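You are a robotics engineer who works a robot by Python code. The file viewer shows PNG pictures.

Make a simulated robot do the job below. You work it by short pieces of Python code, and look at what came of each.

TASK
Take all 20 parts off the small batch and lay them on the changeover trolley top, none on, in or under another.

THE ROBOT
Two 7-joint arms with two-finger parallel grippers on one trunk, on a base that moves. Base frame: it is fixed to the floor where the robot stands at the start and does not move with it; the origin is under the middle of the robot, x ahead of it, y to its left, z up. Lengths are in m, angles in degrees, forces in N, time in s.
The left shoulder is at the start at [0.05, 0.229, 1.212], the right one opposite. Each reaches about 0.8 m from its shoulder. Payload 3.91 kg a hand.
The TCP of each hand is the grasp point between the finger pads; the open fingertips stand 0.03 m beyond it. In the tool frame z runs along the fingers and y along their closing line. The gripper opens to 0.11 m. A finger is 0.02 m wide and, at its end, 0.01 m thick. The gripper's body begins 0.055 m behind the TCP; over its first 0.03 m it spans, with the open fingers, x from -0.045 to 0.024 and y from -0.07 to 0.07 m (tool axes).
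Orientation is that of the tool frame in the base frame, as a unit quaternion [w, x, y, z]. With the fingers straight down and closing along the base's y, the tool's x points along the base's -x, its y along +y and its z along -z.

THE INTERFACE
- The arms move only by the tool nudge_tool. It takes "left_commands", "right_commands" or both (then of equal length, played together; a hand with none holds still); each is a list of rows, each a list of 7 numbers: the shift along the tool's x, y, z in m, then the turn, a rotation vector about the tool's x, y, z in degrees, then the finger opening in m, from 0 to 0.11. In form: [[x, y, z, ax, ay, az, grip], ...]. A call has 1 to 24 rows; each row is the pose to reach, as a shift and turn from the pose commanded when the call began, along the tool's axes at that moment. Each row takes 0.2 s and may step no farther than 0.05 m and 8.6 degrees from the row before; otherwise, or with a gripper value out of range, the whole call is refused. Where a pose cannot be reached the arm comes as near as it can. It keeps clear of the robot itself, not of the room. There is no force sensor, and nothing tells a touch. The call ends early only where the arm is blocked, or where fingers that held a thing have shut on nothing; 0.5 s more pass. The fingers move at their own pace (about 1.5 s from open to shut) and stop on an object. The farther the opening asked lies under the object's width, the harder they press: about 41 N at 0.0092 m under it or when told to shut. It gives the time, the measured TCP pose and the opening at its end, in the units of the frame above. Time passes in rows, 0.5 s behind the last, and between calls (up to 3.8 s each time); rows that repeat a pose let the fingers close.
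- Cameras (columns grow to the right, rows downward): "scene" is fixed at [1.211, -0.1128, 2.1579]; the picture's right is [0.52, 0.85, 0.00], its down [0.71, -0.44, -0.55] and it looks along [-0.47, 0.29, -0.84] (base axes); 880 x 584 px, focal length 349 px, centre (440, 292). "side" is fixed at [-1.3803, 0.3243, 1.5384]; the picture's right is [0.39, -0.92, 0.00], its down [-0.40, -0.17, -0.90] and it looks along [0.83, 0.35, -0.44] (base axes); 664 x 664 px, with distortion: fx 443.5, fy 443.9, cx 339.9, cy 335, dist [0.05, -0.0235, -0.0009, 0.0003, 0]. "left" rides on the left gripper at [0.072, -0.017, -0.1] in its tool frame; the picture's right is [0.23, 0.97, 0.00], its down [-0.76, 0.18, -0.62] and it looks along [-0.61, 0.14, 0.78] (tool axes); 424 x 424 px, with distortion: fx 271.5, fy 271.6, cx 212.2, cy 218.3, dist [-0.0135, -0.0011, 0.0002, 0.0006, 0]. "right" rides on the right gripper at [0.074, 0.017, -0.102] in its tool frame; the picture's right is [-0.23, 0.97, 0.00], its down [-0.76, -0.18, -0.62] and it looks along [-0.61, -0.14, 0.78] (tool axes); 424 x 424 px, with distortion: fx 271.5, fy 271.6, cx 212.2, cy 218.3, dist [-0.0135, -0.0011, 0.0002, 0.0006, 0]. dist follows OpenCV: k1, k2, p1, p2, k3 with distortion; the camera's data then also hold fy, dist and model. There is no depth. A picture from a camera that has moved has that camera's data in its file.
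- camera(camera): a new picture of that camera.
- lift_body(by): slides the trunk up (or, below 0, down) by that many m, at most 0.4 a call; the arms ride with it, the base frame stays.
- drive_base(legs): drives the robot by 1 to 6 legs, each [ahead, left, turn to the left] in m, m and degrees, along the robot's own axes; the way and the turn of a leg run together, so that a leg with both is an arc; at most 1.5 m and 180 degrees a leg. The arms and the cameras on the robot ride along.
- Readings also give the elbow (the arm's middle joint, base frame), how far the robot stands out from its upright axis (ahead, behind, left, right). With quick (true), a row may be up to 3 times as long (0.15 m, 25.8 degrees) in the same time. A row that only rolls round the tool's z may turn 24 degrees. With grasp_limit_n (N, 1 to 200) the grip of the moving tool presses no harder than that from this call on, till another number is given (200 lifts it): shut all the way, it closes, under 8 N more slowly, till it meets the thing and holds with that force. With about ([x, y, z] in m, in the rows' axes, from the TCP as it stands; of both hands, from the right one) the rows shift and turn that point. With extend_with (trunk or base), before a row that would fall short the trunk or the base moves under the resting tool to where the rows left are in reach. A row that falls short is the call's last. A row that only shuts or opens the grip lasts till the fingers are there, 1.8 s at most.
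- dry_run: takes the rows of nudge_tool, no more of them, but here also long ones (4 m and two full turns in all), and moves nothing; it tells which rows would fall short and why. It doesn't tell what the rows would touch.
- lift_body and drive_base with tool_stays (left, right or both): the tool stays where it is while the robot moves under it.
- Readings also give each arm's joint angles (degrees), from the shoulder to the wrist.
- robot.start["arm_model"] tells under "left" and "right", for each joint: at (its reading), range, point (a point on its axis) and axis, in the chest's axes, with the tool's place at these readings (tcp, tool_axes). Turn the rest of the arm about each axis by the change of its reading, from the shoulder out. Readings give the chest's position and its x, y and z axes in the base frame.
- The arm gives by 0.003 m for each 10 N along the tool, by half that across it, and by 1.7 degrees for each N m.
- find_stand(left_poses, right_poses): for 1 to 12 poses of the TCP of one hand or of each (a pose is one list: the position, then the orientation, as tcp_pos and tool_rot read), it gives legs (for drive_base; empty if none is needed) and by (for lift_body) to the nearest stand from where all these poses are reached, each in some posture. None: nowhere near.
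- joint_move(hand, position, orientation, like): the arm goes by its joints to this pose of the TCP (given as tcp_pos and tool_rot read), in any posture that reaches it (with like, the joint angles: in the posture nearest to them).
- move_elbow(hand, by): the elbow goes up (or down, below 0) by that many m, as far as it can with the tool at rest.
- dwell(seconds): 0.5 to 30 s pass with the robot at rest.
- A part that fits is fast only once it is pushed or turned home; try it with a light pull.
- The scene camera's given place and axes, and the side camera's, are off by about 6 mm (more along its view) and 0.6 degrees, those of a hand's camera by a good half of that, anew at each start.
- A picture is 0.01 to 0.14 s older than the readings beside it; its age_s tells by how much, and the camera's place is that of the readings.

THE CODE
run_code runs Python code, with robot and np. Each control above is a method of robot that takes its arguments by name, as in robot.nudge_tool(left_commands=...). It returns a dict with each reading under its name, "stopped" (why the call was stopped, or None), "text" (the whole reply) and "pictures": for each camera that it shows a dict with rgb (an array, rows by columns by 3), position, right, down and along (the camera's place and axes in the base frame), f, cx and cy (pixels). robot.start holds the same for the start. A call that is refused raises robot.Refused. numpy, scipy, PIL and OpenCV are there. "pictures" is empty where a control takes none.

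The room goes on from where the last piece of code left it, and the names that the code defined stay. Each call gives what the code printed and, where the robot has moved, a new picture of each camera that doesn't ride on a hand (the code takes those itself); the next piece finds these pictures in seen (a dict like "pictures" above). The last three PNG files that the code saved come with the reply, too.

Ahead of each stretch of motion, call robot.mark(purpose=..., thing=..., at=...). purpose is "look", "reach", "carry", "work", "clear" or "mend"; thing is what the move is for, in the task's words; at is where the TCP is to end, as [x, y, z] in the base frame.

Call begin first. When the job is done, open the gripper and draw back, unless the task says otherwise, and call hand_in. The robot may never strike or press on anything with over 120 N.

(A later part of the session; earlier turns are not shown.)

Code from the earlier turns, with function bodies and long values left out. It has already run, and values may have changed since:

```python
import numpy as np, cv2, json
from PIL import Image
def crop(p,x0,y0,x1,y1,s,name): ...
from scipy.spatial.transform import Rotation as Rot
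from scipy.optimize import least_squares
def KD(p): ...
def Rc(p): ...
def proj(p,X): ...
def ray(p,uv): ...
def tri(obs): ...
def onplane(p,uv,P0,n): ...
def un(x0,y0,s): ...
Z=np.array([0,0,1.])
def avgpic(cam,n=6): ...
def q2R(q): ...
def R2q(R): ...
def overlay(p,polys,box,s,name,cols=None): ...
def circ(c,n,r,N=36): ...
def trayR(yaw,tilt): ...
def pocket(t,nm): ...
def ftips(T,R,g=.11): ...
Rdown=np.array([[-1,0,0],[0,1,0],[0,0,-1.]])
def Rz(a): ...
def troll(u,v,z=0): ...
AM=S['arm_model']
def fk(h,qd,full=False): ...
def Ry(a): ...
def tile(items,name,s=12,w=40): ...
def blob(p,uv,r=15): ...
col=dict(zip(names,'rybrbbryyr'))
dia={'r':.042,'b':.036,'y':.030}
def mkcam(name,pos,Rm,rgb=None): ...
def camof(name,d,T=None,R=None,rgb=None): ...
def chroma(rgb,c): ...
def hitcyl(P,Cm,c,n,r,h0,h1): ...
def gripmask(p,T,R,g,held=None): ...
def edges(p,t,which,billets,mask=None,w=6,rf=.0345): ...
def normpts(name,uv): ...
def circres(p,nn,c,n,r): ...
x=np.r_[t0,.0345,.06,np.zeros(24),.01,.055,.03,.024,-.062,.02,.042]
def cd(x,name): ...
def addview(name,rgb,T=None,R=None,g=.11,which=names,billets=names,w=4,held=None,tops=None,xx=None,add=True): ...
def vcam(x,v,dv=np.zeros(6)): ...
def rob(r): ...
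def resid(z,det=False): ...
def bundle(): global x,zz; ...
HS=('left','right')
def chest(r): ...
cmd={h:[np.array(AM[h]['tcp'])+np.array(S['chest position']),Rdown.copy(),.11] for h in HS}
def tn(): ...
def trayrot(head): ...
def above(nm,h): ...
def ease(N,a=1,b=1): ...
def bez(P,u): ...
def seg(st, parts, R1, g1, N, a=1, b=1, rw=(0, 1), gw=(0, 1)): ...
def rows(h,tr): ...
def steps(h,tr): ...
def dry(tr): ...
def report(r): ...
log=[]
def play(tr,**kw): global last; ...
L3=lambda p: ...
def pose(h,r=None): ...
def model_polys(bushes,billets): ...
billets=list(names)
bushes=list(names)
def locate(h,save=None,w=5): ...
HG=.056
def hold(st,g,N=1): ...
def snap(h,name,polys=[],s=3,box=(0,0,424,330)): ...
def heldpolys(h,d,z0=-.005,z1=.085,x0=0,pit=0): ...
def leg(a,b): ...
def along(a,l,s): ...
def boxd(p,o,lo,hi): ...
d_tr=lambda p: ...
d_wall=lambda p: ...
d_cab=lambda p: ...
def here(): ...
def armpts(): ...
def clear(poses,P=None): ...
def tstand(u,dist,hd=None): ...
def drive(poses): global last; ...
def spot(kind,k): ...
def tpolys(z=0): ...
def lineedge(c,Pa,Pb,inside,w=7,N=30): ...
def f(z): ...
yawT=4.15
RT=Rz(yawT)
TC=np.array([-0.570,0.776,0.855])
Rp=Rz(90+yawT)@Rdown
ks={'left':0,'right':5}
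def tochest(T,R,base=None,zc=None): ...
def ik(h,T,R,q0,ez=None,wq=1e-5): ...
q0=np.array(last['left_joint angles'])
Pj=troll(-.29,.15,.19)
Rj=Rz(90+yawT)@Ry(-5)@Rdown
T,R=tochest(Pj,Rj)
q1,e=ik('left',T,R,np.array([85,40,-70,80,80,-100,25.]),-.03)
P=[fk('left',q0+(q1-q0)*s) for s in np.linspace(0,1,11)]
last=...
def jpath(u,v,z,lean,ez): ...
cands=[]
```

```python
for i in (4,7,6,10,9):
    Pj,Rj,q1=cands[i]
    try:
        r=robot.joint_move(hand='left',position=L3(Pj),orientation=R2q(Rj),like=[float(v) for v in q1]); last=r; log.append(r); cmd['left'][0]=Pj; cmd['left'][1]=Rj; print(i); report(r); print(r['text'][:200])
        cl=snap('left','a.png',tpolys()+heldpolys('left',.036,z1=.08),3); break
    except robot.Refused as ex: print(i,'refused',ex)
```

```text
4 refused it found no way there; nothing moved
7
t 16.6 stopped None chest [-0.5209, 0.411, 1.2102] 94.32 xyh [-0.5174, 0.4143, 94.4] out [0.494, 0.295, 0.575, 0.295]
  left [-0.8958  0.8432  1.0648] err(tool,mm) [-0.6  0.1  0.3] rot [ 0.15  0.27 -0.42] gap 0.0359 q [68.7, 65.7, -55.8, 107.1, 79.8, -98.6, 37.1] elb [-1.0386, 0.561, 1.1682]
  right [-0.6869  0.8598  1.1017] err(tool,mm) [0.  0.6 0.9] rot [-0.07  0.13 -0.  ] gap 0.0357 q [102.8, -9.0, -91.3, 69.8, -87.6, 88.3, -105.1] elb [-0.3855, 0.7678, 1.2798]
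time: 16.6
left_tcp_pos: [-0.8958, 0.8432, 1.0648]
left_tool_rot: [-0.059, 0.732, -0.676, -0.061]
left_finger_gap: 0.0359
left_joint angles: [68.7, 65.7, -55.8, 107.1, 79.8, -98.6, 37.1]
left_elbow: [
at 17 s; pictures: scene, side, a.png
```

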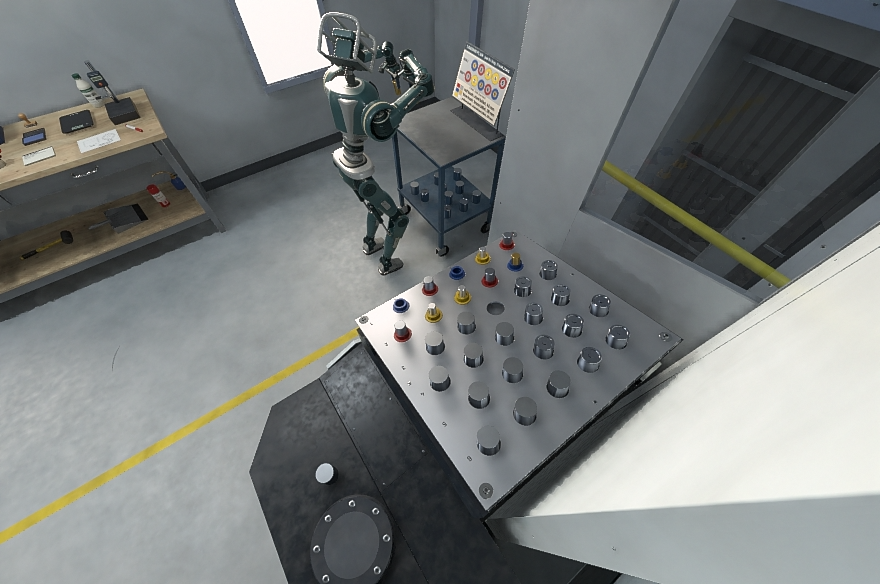

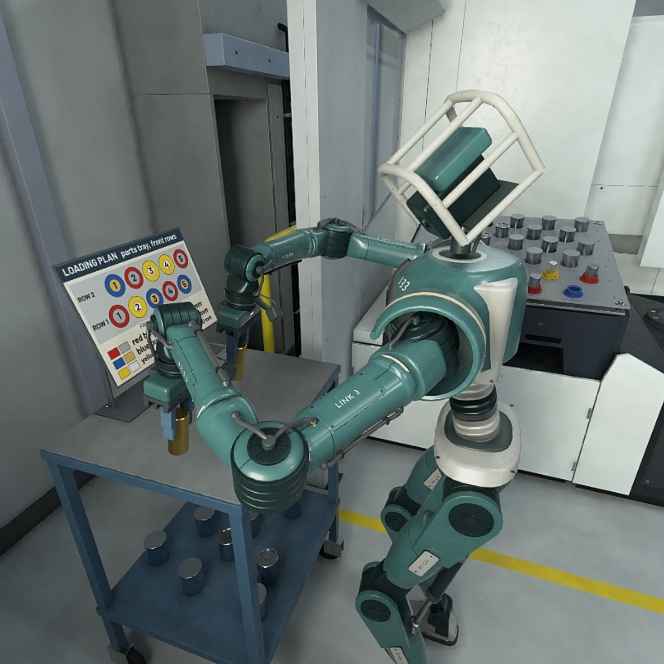

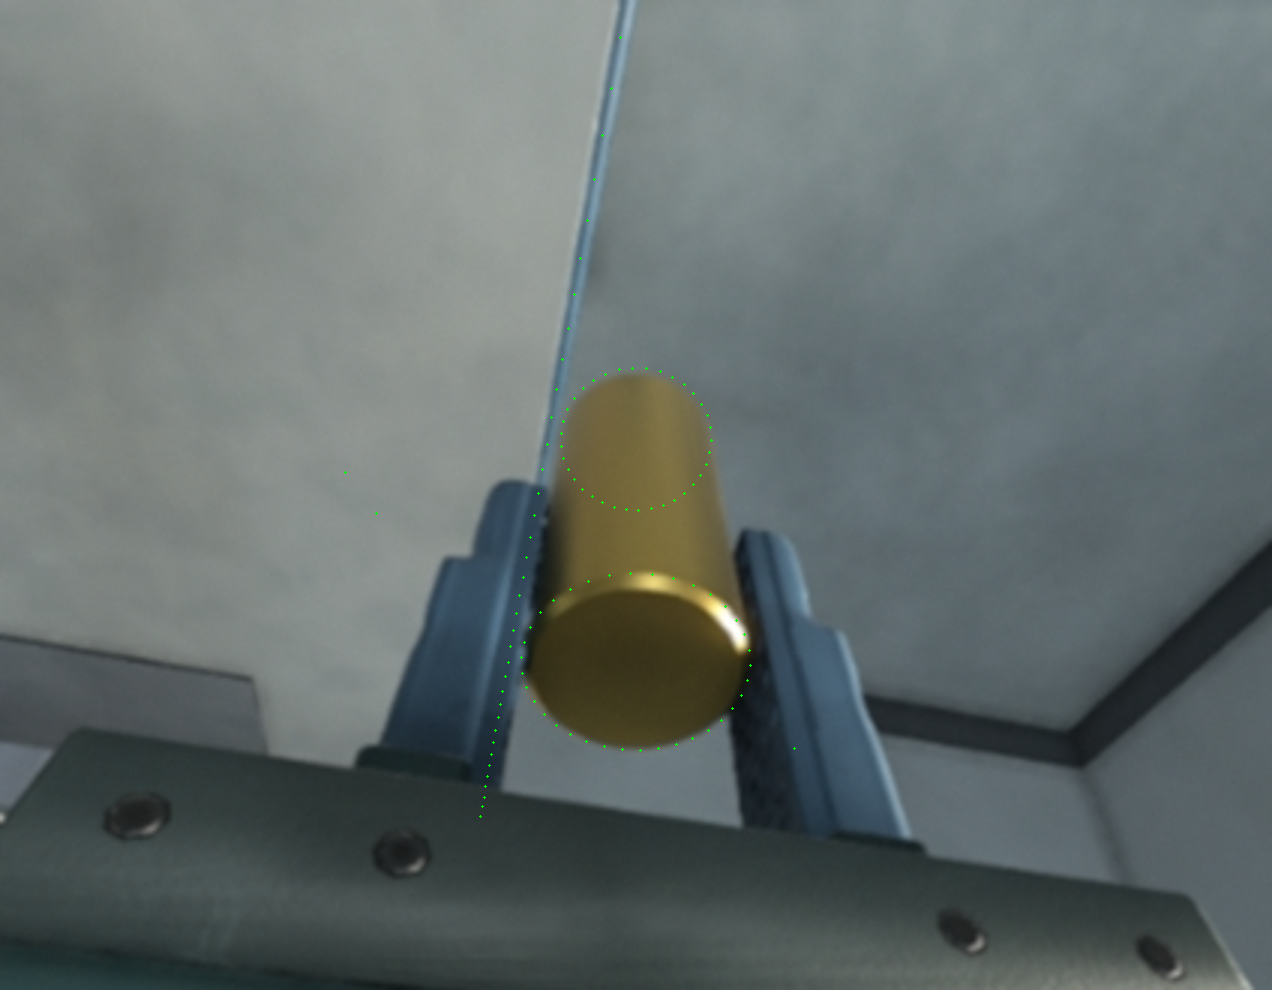

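```python
tr={}
for h in HS:
    u,v=spot('billet',ks[h]); P=troll(u,v,.078)
    tr[h]=seg(cmd[h],[[P+[0,0,.11],P+[0,0,.03]],[P]],Rp,cmd[h][2],11,b=2,rw=(0,.8))
r=dry(tr)
if r['text'].startswith('every row'):
    r=play(tr)
    cl=snap('left','a.png',tpolys()+heldpolys('left',.036,z1=.08),3); cr=snap('right','b.png',tpolys()+heldpolys('right',.036,z1=.08),3)
    p,_=avgpic('side',2); crop(p,100,330,290,480,7,'c.png')
```

```text
left 11 rows; max step 0.0382 1.8
right 11 rows; max step 0.0389 2.2
every row is in reach
t 19.0 stopped None chest [-0.5197, 0.4094, 1.2123] 94.32 xyh [-0.5174, 0.4143, 94.4] out [0.669, 0.295, 0.399, 0.295]
  left [-0.8216  1.0136  0.9362] err(tool,mm) [-0.2 -0.3 -3.2] rot [-0.23 -0.25  0.1 ] gap 0.0359 q [72.5, 22.5, -64.9, 44.4, 65.6, -90.4, 18.0] elb [-0.8747, 0.7182, 1.1311]
  right [-0.5578  0.9737  0.937 ] err(tool,mm) [ 0.7 -0.5 -4. ] rot [ 0.08 -0.08  0.02] gap 0.0357 q [84.4, 1.5, -98.0, 51.1, -89.4, 80.1, -130.0] elb [-0.3285, 0.7856, 1.1779]
at 19 s; pictures: scene, side, a.png, b.png, c.png
```

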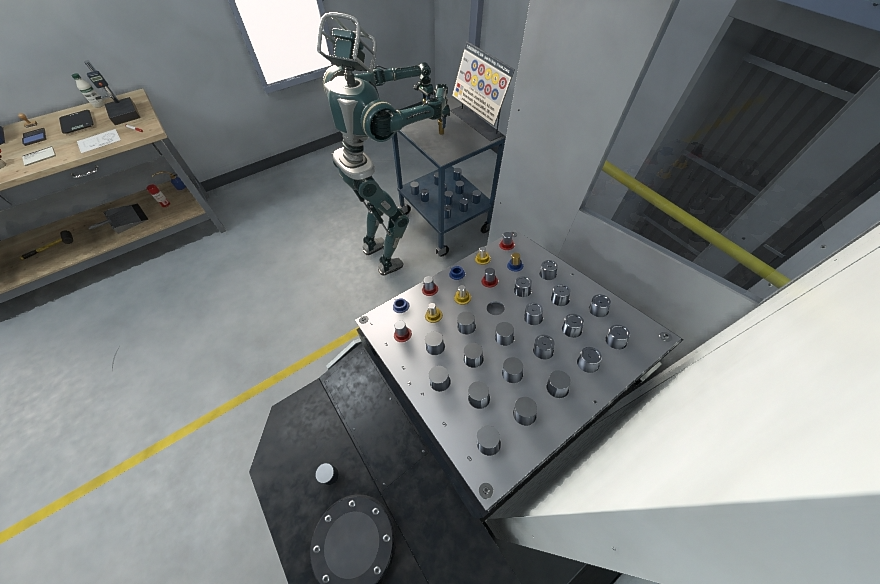

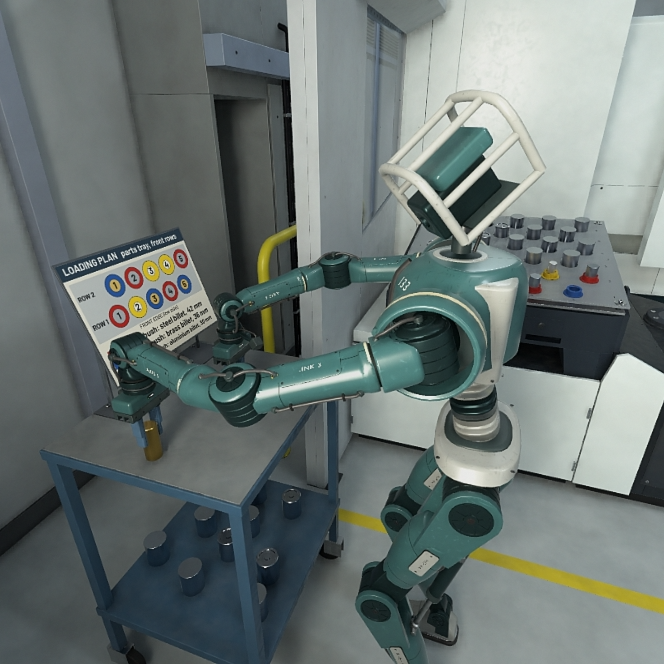

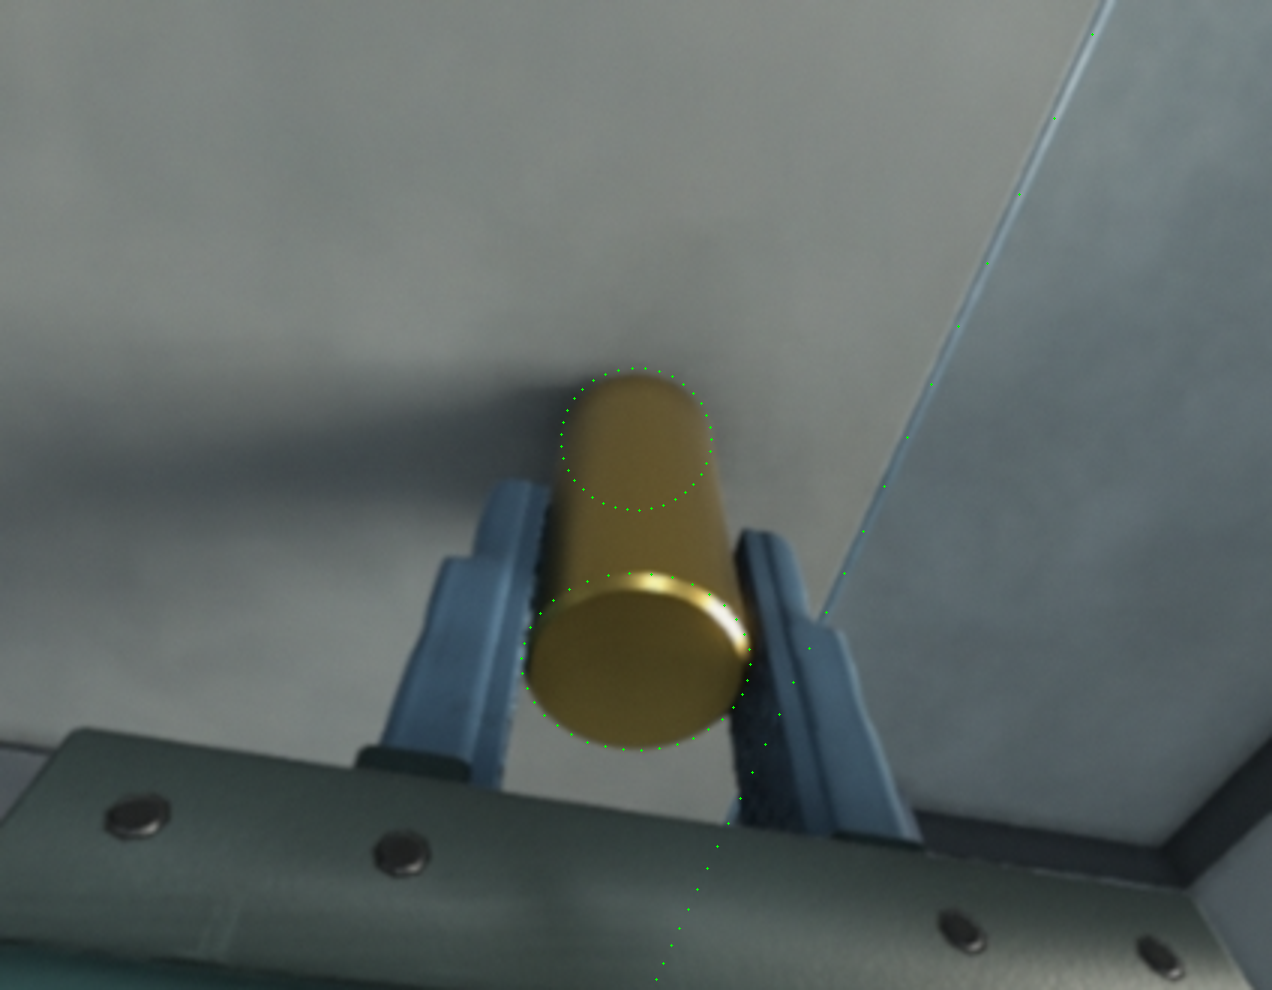

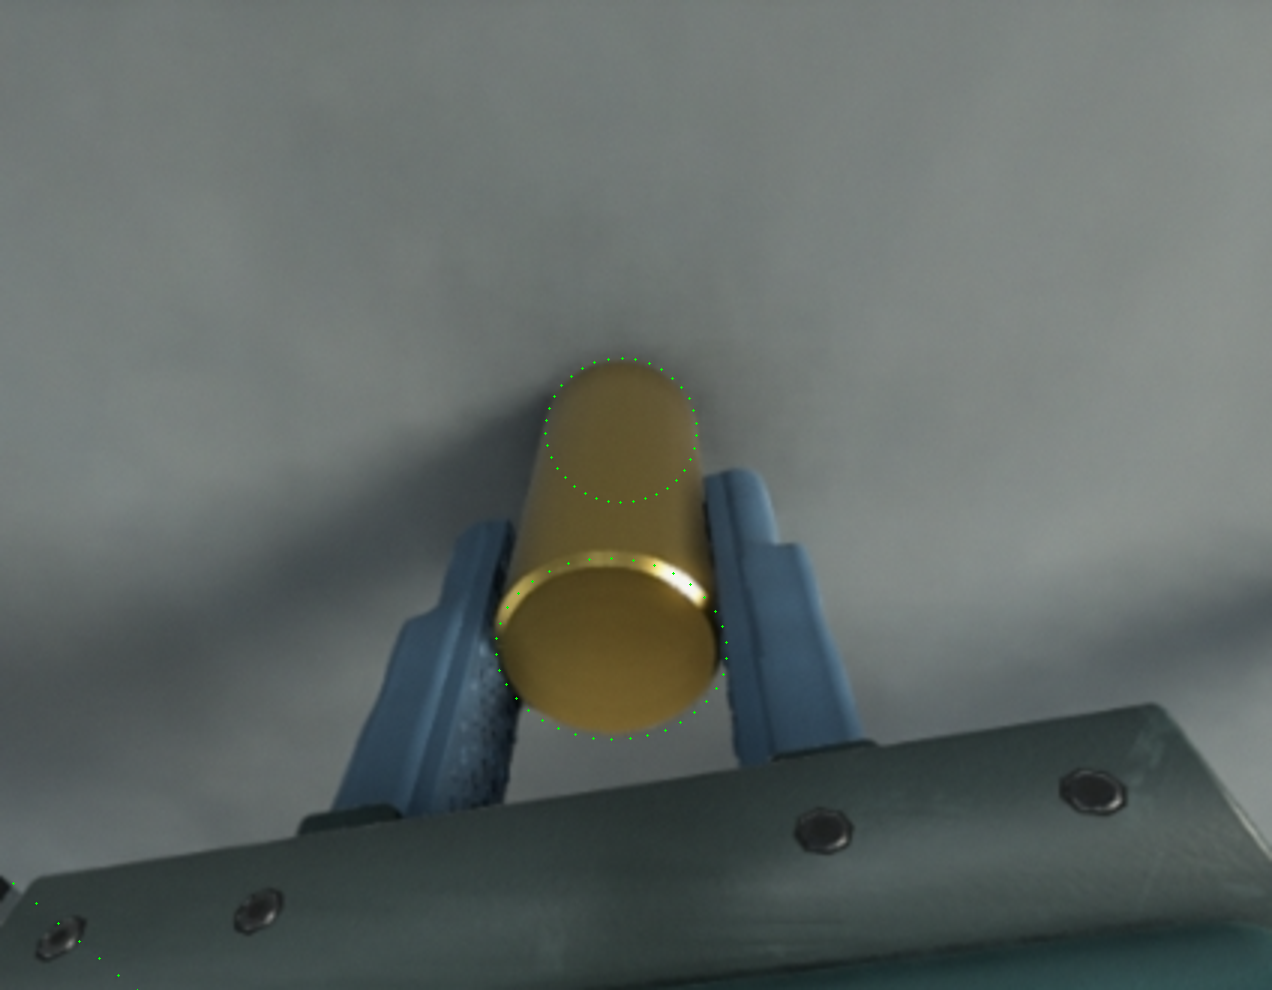

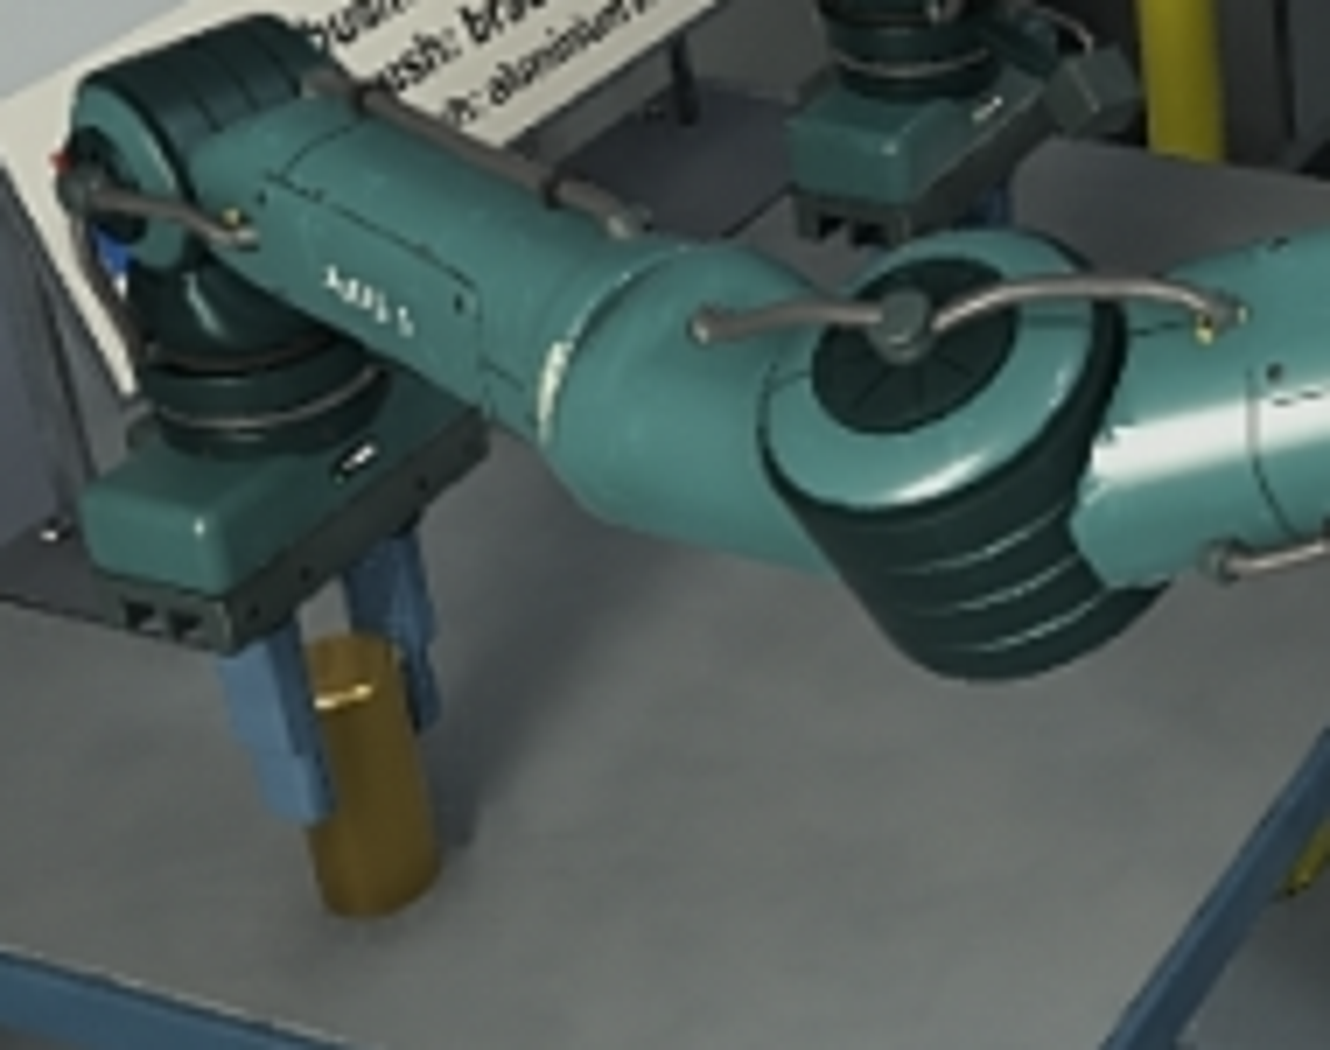

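```python
from scipy.optimize import minimize
ZC=0.8806  # TCP height at touch-down = ZC + grasp height over the tray
def simple_arm(h,T,R):
    sg=1 if h=='left' else -1; sh=np.array([.05,sg*.229,0]); w=T-.19*R[:,2]; d=np.linalg.norm(w-sh); a=(w-sh)/d
    o=np.cross(Z,a)*sg; o/=np.linalg.norm(o); el=sh+a*d*.51+o*np.sqrt(max(.308**2-(d/2)**2,0))
    return d,el,[(el,.07),((el+w)/2,.055),(w,.06),(T-R[:,2]*.08+R[:,1]*.05,.05),(T-R[:,2]*.08-R[:,1]*.05,.05)]
def evalstand(st,pr,tin,tout,det=False):
    P=[];pen=0;ds=[];tv=0
    for h,nm in zip(HS,pr):
        T,R=tochest(above(nm,.12),trayrot(st[2]),st,1.212); d,el,p=simple_arm(h,T,R); P+=p; sg=1 if h=='left' else -1
        pen+=max(0,d-.56)+max(0,.40-d)+max(0,.19-sg*el[1]); ds+=[d,T[0],T[1]]; tv+=abs(T[1]-sg*.13)
    c=np.minimum(clear([tin,st],P).min(0),clear([st,tout],P).min(0))
    pen+=max(0,.055-c[0])+max(0,.075-c[1])+max(0,.11-c[2])
    if det: print(pr,st.round(3),'reach,ahead,left',np.round(ds,2),'clear',c.round(3),'pen',round(pen,3))
    l=leg(st,tout); return 30*pen+np.hypot(l[0],l[1])+abs(l[2])/150+.5*tv
def ts(kind,k):
    return tstand((spot(kind,k)[0]+spot(kind,k+5)[0])/2*.6,.365 if kind=='billet' else .42)
def beststand(pr,tin,tout):
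    yc=(above(pr[0],0)[1]+above(pr[1],0)[1])/2
    s=minimize(lambda z:evalstand(z*[1,1,100],pr,tin,tout),[.02,yc-.2,.2],method='Nelder-Mead',options=dict(maxfev=150,initial_simplex=np.array([.02,yc-.2,.2])+np.r_[np.zeros((1,3)),np.eye(3)*.05]))
    st=s.x*[1,1,100]; evalstand(st,pr,tin,tout,True); return st
for pr in [('12','14'),('11','23'),('21','24'),('22','25'),('11','14'),('21','23'),('22','24'),('12','25'),('12','24')]:
    beststand(pr,here(),ts('billet',2))
```

```text
('12', '14') [ 0.036  0.121 30.561] reach,ahead,left [ 0.49  0.58  0.18  0.4   0.45 -0.08] clear [0.065 0.075 0.032] pen 0.078
('11', '23') [-0.047  0.273 31.147] reach,ahead,left [ 0.56  0.64  0.13  0.5   0.58 -0.24] clear [ 0.055  0.147 -0.05 ] pen 0.16
('21', '24') [ 0.031  0.19  16.624] reach,ahead,left [ 0.56  0.64  0.29  0.47  0.55 -0.13] clear [ 0.052  0.075 -0.06 ] pen 0.173
('22', '25') [ 0.035  0.134 22.562] reach,ahead,left [ 0.56  0.64  0.14  0.42  0.5  -0.27] clear [ 0.062  0.075 -0.036] pen 0.146
('11', '14') [-0.023  0.178 25.523] reach,ahead,left [ 0.56  0.64  0.29  0.42  0.48 -0.12] clear [ 0.062  0.129 -0.05 ] pen 0.16
('21', '23') [ 0.03   0.197 17.218] reach,ahead,left [ 0.56  0.64  0.28  0.55  0.58 -0.  ] clear [ 0.051  0.075 -0.06 ] pen 0.174
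('22', '24') [ 0.032  0.177 24.098] reach,ahead,left [ 0.56  0.63  0.09  0.45  0.53 -0.19] clear [ 0.059  0.075 -0.032] pen 0.142
('12', '25') [ 0.03   0.163 26.353] reach,ahead,left [ 0.47  0.55  0.18  0.4   0.47 -0.33] clear [0.062 0.078 0.03 ] pen 0.08
('12', '24') [-0.005  0.275 35.685] reach,ahead,left [ 0.51  0.53 -0.02  0.4   0.45 -0.39] clear [0.055 0.105 0.048] pen 0.062
at 19 s; pictures: none, as the robot has not moved
```

```python
def boxdv(P,o,lo,hi):
    q=(P-np.array(o[:2]))@RT[:2,:2]; return np.linalg.norm(np.maximum(0,np.maximum(np.array(lo)-q,q-np.array(hi))),axis=-1)
def pathposes(poses,N=20):
    out=[]
    for a,b in zip(poses,poses[1:]):
        l=leg(a,b); s=np.linspace(0,1,N); th=np.radians(l[2])*s; k=np.sinc(th/2/np.pi); z=(l[0]+1j*l[1])*s*k*np.exp(1j*(np.radians(a[2])+th/2)); out.append(np.c_[a[0]+z.real,a[1]+z.imag,a[2]+l[2]*s])
    return np.vstack(out)
def sweep(Q,p):
    z=(p[0]+1j*p[1])*np.exp(1j*np.radians(Q[:,2])); return Q[:,:2]+np.c_[z.real,z.imag]
def clear(poses,P=None):
    P=P or armpts(); Q=pathposes(poses)
    return np.c_[boxdv(Q[:,:2],TC,(-.3,-.005),(.3,.53))-.295,boxdv(Q[:,:2],[.385,.42],(0,-1.5),(1,.6))-.295,np.min([boxdv(sweep(Q,p),[.005,.972],(0,0),(1.5,.11))-r for p,r in P],0)]
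def pathcost(a,via,b,P):
    c=clear([a,via,b],P).min(0); ce=np.minimum(clear([a,a],P).min(0),clear([b,b],P).min(0))
    pen=max(0,min(.1,ce[0])-.002-c[0])+max(0,.075-c[1])+max(0,.125-c[2])
    l1=np.array(leg(a,via))*[1,1,.008]; l2=np.array(leg(via,b))*[1,1,.008]; n1,n2=np.linalg.norm(l1),np.linalg.norm(l2)
    return 30*pen+n1+n2+.15*(1-l1@l2/n1/n2)+.1*abs(n1-n2),c
def bestvia(a,b,P=None):
    P=P or armpts(); z0=np.array([(a[0]+b[0])/2-.08,(a[1]+b[1])/2-.06,(a[2]+b[2])/200-.1])
    s=minimize(lambda z:pathcost(a,z*[1,1,100],b,P)[0],z0,method='Nelder-Mead',options=dict(maxfev=300,initial_simplex=z0+np.r_[np.zeros((1,3)),np.eye(3)*.05]))
    via=s.x*[1,1,100]; c=pathcost(a,via,b,P)[1]; print('via',via.round(3),'clear',c.round(3),'legs',np.round([leg(a,via),leg(via,b)],2).tolist()); return via,c
def evalstand(st,via,pr,tout,det=False):
    P=[];pen=0;ds=[];tv=0
    for h,nm in zip(HS,pr):
        T,R=tochest(above(nm,.12),trayrot(st[2]),st,1.212); d,el,p=simple_arm(h,T,R); P+=p; sg=1 if h=='left' else -1
        pen+=max(0,d-.56)+max(0,.41-d)+max(0,.2-sg*el[1]); ds+=[d,T[0],T[1]]; tv+=np.hypot(T[1]-sg*.13,T[0]-.55)
    pc,c=pathcost(st,via,tout,P)
    if det: print(pr,st.round(3),via.round(2),'reach,ahead,left',np.round(ds,2),'clear',c.round(3),'pen',round(pen,3),round(pc+.7*tv,2))
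    return 30*pen+pc+.7*tv
def beststand(pr,tout):
    yc=(above(pr[0],0)[1]+above(pr[1],0)[1])/2; z0=np.array([0,yc-.2,.2,-.35,.22,.45])
    for _ in range(2):
        s=minimize(lambda z:evalstand(z[:3]*[1,1,100],z[3:]*[1,1,100],pr,tout),z0,method='Nelder-Mead',options=dict(maxfev=500,initial_simplex=z0+np.r_[np.zeros((1,6)),np.eye(6)*.05])); z0=s.x
    st=s.x[:3]*[1,1,100]; evalstand(st,s.x[3:]*[1,1,100],pr,tout,True); return st
ST={}
for pr in [('12','14'),('11','23'),('21','24'),('22','25'),('11','14'),('21','23'),('22','24'),('12','25'),('13','15')]:
    ST[pr]=beststand(pr,ts('billet',2))
```

```text
('12', '14') [-0.053  0.234 22.465] [-0.28  0.25 51.61] reach,ahead,left [ 0.51  0.58  0.12  0.42  0.49 -0.15] clear [0.065 0.156 0.125] pen 0 0.91
('11', '23') [ 0.024  0.277 32.801] [-0.27  0.24 49.01] reach,ahead,left [ 0.5   0.58  0.15  0.44  0.52 -0.23] clear [0.065 0.075 0.125] pen 0 1.01
('21', '24') [ 0.022  0.309 17.255] [-0.32  0.21 44.46] reach,ahead,left [ 0.53  0.62  0.17  0.43  0.52 -0.25] clear [0.065 0.075 0.125] pen 0 1.17
('22', '25') [ 0.033  0.155 19.823] [-0.28  0.2  52.42] reach,ahead,left [ 0.55  0.62  0.15  0.42  0.51 -0.27] clear [0.065 0.075 0.125] pen 0 1.11
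('11', '14') [-0.092  0.328 22.199] [-0.31  0.2  46.72] reach,ahead,left [ 0.55  0.63  0.16  0.41  0.49 -0.25] clear [0.065 0.188 0.125] pen 0 1.1
('21', '23') [ 0.022  0.315 19.169] [-0.32  0.22 46.87] reach,ahead,left [ 0.54  0.62  0.14  0.47  0.54 -0.14] clear [0.065 0.075 0.125] pen 0 1.06
('22', '24') [ 0.03   0.201 16.94 ] [-0.29  0.22 51.69] reach,ahead,left [ 0.53  0.61  0.14  0.47  0.54 -0.14] clear [0.065 0.075 0.125] pen 0 1.01
('12', '25') [ 0.023  0.093 31.407] [-0.28  0.19 63.2 ] reach,ahead,left [ 0.52  0.6   0.19  0.41  0.48 -0.32] clear [0.065 0.09  0.125] pen 0 1.07
('13', '15') [-0.076  0.153 14.49 ] [-0.32  0.27 53.68] reach,ahead,left [ 0.5   0.58  0.13  0.45  0.53 -0.15] clear [0.065 0.184 0.125] pen 0 0.9
at 19 s; pictures: none, as the robot has not moved
```

```python
TOP=.856
placed=[('billet','13',troll(*spot('billet',0))),('billet','15',troll(*spot('billet',5)))]
def obstacles(skip=()):
    O=[]; n=tn()
    for k,nm,P in placed:
        if (k,nm) in skip: continue
        c=np.array([P[0],P[1],TOP]); O+=[(k+nm,c,Z,dia[col[nm]]/2,.085)] if k=='billet' else [(k+nm,c,Z,.035,.025),(k+nm,c,Z,.026,.043)]
    for nm in billets:
        if ('billet',nm) not in skip: O.append(('tray billet'+nm,above(nm,0),n,dia[col[nm]]/2,.061))
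    for nm in bushes:
        if ('bush',nm) not in skip and ('billet',nm) not in skip: O.append(('tray bush'+nm,above(nm,0),n,.026,.018))
    for c in '1245': O.append(('big3'+c,above('3'+c,0),n,.035,.062))
    return O
def handpts(st,held=None):
    T,R,g=st; g=max(g,held[0]) if held else g
    P=[[a,s*(g/2+b),c] for a in(-.01,0,.01) for s in(-1,1) for b,c in((0,.03),(.01,.03),(0,.01),(.019,.008),(.019,-.02))]+[[a,b,-.055] for a in(-.045,-.01,.024) for b in np.linspace(-.07,.07,6)]
    if held: P+=list(circ([0,0,held[2]],Z,held[1],12))
    return T+np.array(P)@R.T
def mindist(traj,held=None,skip=()):
    fine=[]
    for a,b in zip(traj,traj[1:]): fine+=[[a[0]+(b[0]-a[0])*s,b[1],b[2]] for s in(.25,.5,.75,1)]
    X=np.vstack([handpts(s,held) for s in fine]); best=(9,None)
    for nm,c,a,r,hh in obstacles(skip):
        z=(X-c)@a; rr=np.linalg.norm(X-c-np.outer(z,a),axis=1); d=np.hypot(np.maximum(0,rr-r),np.maximum(0,z-hh)).min()
        if d<best[0]: best=(round(float(d),3),nm)
    return best
def ride(st,a,b): dR=Rz(b[2]-a[2]); return [dR@(st[0]-[a[0],a[1],0])+[b[0],b[1],0],dR@st[1],st[2]]
def drivecheck(poses,held={},sts=None):
    a=here(); sts=sts or cmd; d=[mindist([ride(sts[h],a,q) for q in pathposes([a]+poses,12)],held.get(h)) for h in HS]; print('on the drive',d); return min(v[0] for v in d)
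def fitseg(mk,n0=4,lim=.044):
    for N in range(n0,20):
        t={h:mk(h,N) for h in HS}
        ok=True
        for h in HS:
            P=np.array([s[0] for s in t[h]]); ok&=np.linalg.norm(np.diff(P,axis=0),axis=1).max()<lim and max(np.degrees(Rot.from_matrix(a[1].T@b[1]).magnitude()) for a,b in zip(t[h],t[h][1:]))<7
        if ok: return t
def width(kind,nm): return dia[col[nm]] if kind=='billet' else .052
def retreat(start,nxt,rise):
    kind,pr=nxt; st=ST[pr]; E={h:ride([above(nm,.135 if kind=='billet' else .105),trayrot(st[2]),width(kind,nm)+.024],st,here()) for h,nm in zip(HS,pr)}
    def mk(h,N):
        P=start[h][0]; return seg(start[h],[[P+[0,0,rise]],[np.r_[P[:2],max(E[h][0][2],P[2]+rise+.03)],E[h][0]]],E[h][1],E[h][2],N,rw=(.3,1),gw=(.4,1))
    return fitseg(mk,6)
def goto(st,held={}):
    via,c=bestvia(here(),st); d=drivecheck([via,st],held)
    assert c[0]>.045 and c[1]>.05 and c[2]>.1 and d>.018
    drive([via,st]); assert not last['stopped']
nxt=('billet',('12','14'))
o={h:hold(cmd[h],.06) for h in HS}; t=retreat({h:o[h][-1] for h in HS},nxt,.05); tr={h:o[h]+t[h] for h in HS}
print([mindist(tr[h]) for h in HS]); r=dry(tr)
assert r['text'].startswith('every row')
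robot.mark(purpose='clear',thing='two brass billets on the changeover trolley top',at=L3(tr['left'][-1][0]))
r=play(tr); assert not r['stopped']
robot.mark(purpose='reach',thing='billets of the small batch, row 1 places 2 and 4',at=L3(above('12',HG)))
goto(ST[nxt[1]])
for h,f in zip(HS,'ab'): locate(h,f+'.png')
```

```text
[(0.012, 'billet13'), (0.012, 'billet15')]
left 9 rows; max step 0.0364 2.5
right 9 rows; max step 0.0403 2.5
every row is in reach
t 22.3 stopped None chest [-0.5198, 0.4097, 1.2118] 94.32 xyh [-0.5174, 0.4143, 94.4] out [0.614, 0.295, 0.407, 0.465]
  left [-0.6849  0.98    1.0574] err(tool,mm) [0.  0.3 0.1] rot [-0.03  0.13 -0.08] gap 0.0536 q [77.5, 22.8, -63.1, 75.8, 67.4, -98.2, 46.3] elb [-0.8759, 0.722, 1.1577]
  right [-0.4044  0.9113  1.0582] err(tool,mm) [-1.7  1.  -0.5] rot [ 0.14  0.14 -0.01] gap 0.0657 q [99.3, 37.6, -96.0, 101.9, -93.7, 86.8, -115.8] elb [-0.1404, 0.7443, 1.2494]
via [-0.288  0.248 54.089] clear [0.069 0.156 0.125] legs [[-0.09, -0.27, -40.23], [0.18, -0.16, -31.62]]
on the drive [(0.046, 'tray billet12'), (0.045, 'tray billet14')]
drove 4.9 s; off [0.0021 0.0035 0.5025]
t 27.2 stopped None chest [-0.0512, 0.2374, 1.2124] 22.97 xyh [-0.0548, 0.2369, 22.8] out [0.615, 0.295, 0.406, 0.465]
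  left [0.4351 0.5765 1.0574] err(tool,mm) [ 1.1  1.1 -0.2] rot [0.02 0.16 0.03] gap 0.0536 q [77.6, 22.7, -63.1, 75.6, 67.4, -98.2, 46.2] elb [0.1297, 0.6734, 1.156]
  right [0.4573 0.2867 1.0578] err(tool,mm) [ 2.4  0.8 -0.8] rot [ 0.1   0.28 -0.12] gap 0.0657 q [99.3, 37.6, -96.0, 101.9, -93.7, 86.8, -115.8] elb [0.3856, -0.0162, 1.2556]
left seen [('11', 20), ('12', 33), ('13', 13), ('21', 30), ('22', 17)] rms 0.23 vision-reading mm [-0.5 -1.2 -0.1] vision-cmd mm [-1.9 -0.6 -0.2]
right seen [('13', 30), ('14', 30), ('15', 20), ('23', 15), ('25', 20)] rms 0.3 vision-reading mm [ 0.4 -0.8 -1.9] vision-cmd mm [-2.2 -0.9 -1.6]
at 27 s; pictures: scene, side, a.png, b.png
```

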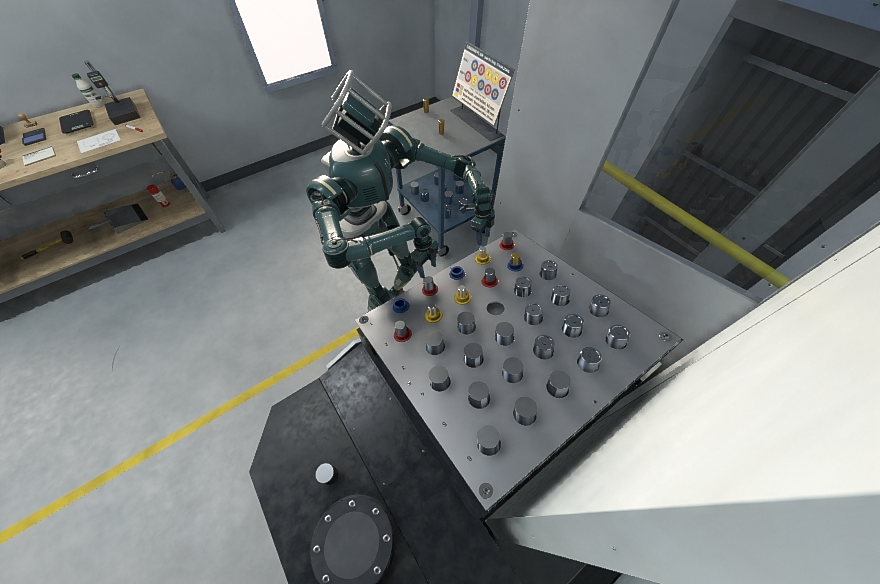

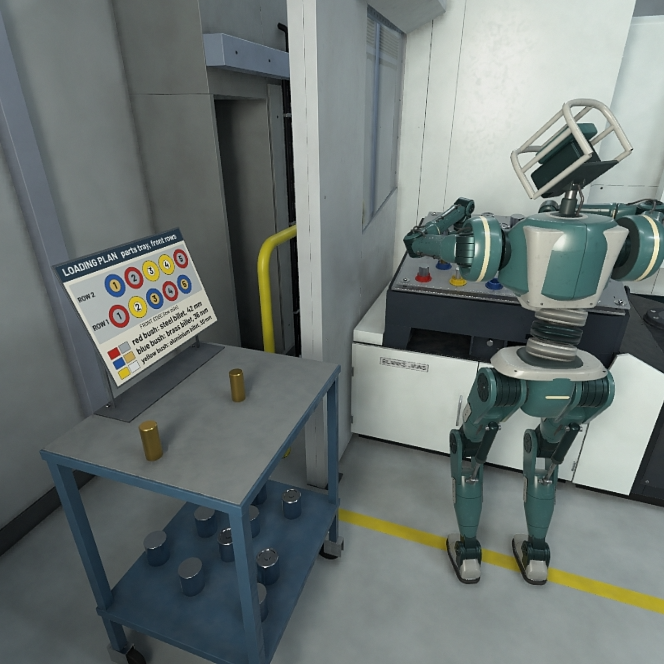

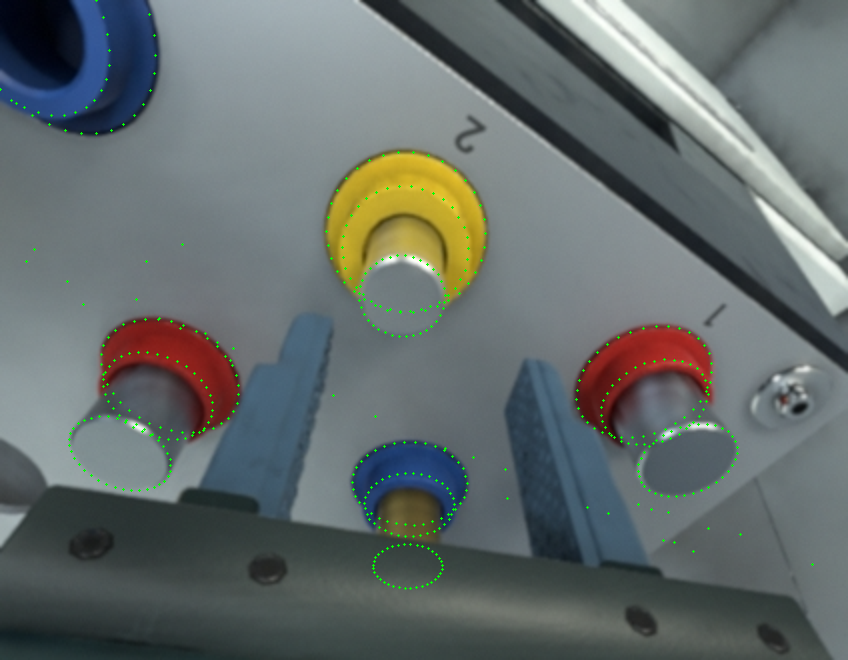

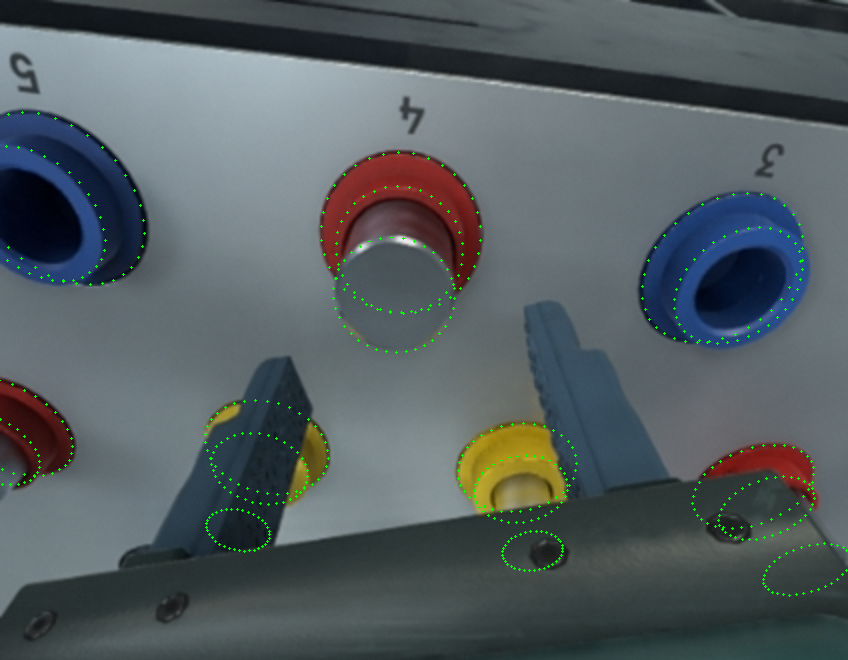

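```python
HGs={'billet':.056,'bush':.0335}
def heldof(kind,nm): return (width(kind,nm),dia[col[nm]]/2 if kind=='billet' else .035,HGs[kind]+.0246)
def pick(kind,pr,lift=None):
    global held
    hg=HGs[kind]; tr={}; lift=lift or (.11 if kind=='billet' else .075)
    for h,nm in zip(HS,pr):
        Tv,v=locate(h); T,_=pose(h); assert np.linalg.norm(Tv-T)<.005 and nm in [e[0] for e in v['e']]
        w=np.array([.85,.85,.5]); cmd[h][0]=w*Tv+(1-w)*T
        Rg=trayrot(here()[2]); t=seg(cmd[h],[[above(nm,hg+.055),above(nm,hg+.04)],[above(nm,hg)]],Rg,cmd[h][2],5,b=2); g=width(kind,nm)-.013
        print(h,'way in',mindist([cmd[h]]+t))
        t+=hold(t[-1],g); t+=seg(t[-1],[[above(nm,hg+lift)]],Rg,g,6 if kind=='billet' else 5); tr[h]=t
    r=dry(tr); assert r['text'].startswith('every row')
    r=play(tr); assert not r['stopped']
    for h,nm in zip(HS,pr):
        (billets if kind=='billet' else bushes).remove(nm)
    held={h:heldof(kind,nm) for h,nm in zip(HS,pr)}
    for h,nm in zip(HS,pr): assert abs(r[h+'_finger_gap']-width(kind,nm))<.003
def handpics(name,kind,pr,extra=[]):
    ims=[]
    for h,nm in zip(HS,pr):
        p,_=avgpic(h,1); T,R=pose(h); c=camof(h,cd(x,h),T,R,p['rgb']); hg=HGs[kind]
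        pol=heldpolys(h,dia[col[nm]],z1=.08) if kind=='billet' else heldpolys(h,.069,hg,hg+.0246)+heldpolys(h,.052,hg-.018,hg)
        ims.append(overlay(c,pol+extra,(0,0,424,330),2,None))
    Image.fromarray(np.hstack(ims)).save(name)
def carry(kind,pr,k):
    robot.mark(purpose='carry',thing=('two billets' if kind=='billet' else 'two bushes')+' of the small batch to the changeover trolley top',at=L3(np.r_[troll(*spot(kind,k))[:2],ZC+HGs[kind]]))
    goto(ts(kind,k),held)
cur=nxt; pick(*cur); handpics('a.png',*cur); carry(*cur,1); handpics('b.png',*cur,tpolys())
```

```text
left seen [('11', 20), ('12', 33), ('13', 12), ('21', 30), ('22', 17)] rms 0.22 vision-reading mm [-0.5 -1.2 -0.1] vision-cmd mm [-1.9 -0.6 -0.2]
left way in (0.008, 'tray bush12')
right seen [('13', 30), ('14', 30), ('15', 22), ('23', 16), ('25', 20)] rms 0.3 vision-reading mm [ 0.4 -0.8 -1.9] vision-cmd mm [-2.2 -0.9 -1.6]
right way in (0.011, 'tray bush14')
left 12 rows; max step 0.0254 0.0
right 12 rows; max step 0.025 0.0
every row is in reach
t 31.5 stopped None chest [-0.0515, 0.2368, 1.2121] 22.95 xyh [-0.0545, 0.2368, 22.8] out [0.608, 0.295, 0.403, 0.468]
  left [0.4311 0.5696 1.0865] err(tool,mm) [0.1 1.9 1.3] rot [-0.21  0.21  0.04] gap 0.0291 q [80.4, 22.1, -61.8, 76.5, 69.0, -101.7, 47.6] elb [0.135, 0.6747, 1.1711]
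  right [0.4521 0.2805 1.0878] err(tool,mm) [-0.3  1.9  0. ] rot [-0.01  0.36 -0.11] gap 0.0415 q [102.4, 38.6, -94.1, 103.2, -90.5, 90.1, -115.9] elb [0.382, -0.0223, 1.2641]
via [-0.3    0.262 52.778] clear [0.065 0.154 0.125] legs [[-0.18, 0.17, 29.83], [0.06, 0.31, 41.37]]
on the drive [(0.065, 'billet15'), (0.068, 'tray bush14')]
drove 5.1 s; off [ 0.001   0.0033 -0.4232]
t 36.6 stopped None chest [-0.5737, 0.413, 1.2103] 93.73 xyh [-0.5747, 0.4096, 93.7] out [0.608, 0.295, 0.403, 0.469]
  left [-0.7279  0.977   1.0878] err(tool,mm) [ 1.2  0.7 -0.2] rot [-0.08  0.17  0.08] gap 0.0291 q [80.3, 22.2, -61.8, 76.5, 69.0, -101.7, 47.6] elb [-0.9241, 0.7299, 1.1707]
  right [-0.4481  0.9017  1.0875] err(tool,mm) [1.  1.  0.2] rot [-0.1  0.5 -0. ] gap 0.0415 q [102.4, 38.8, -94.1, 103.2, -90.5, 90.1, -116.0] elb [-0.1875, 0.7396, 1.2632]
at 37 s; pictures: scene, side, a.png, b.png
```

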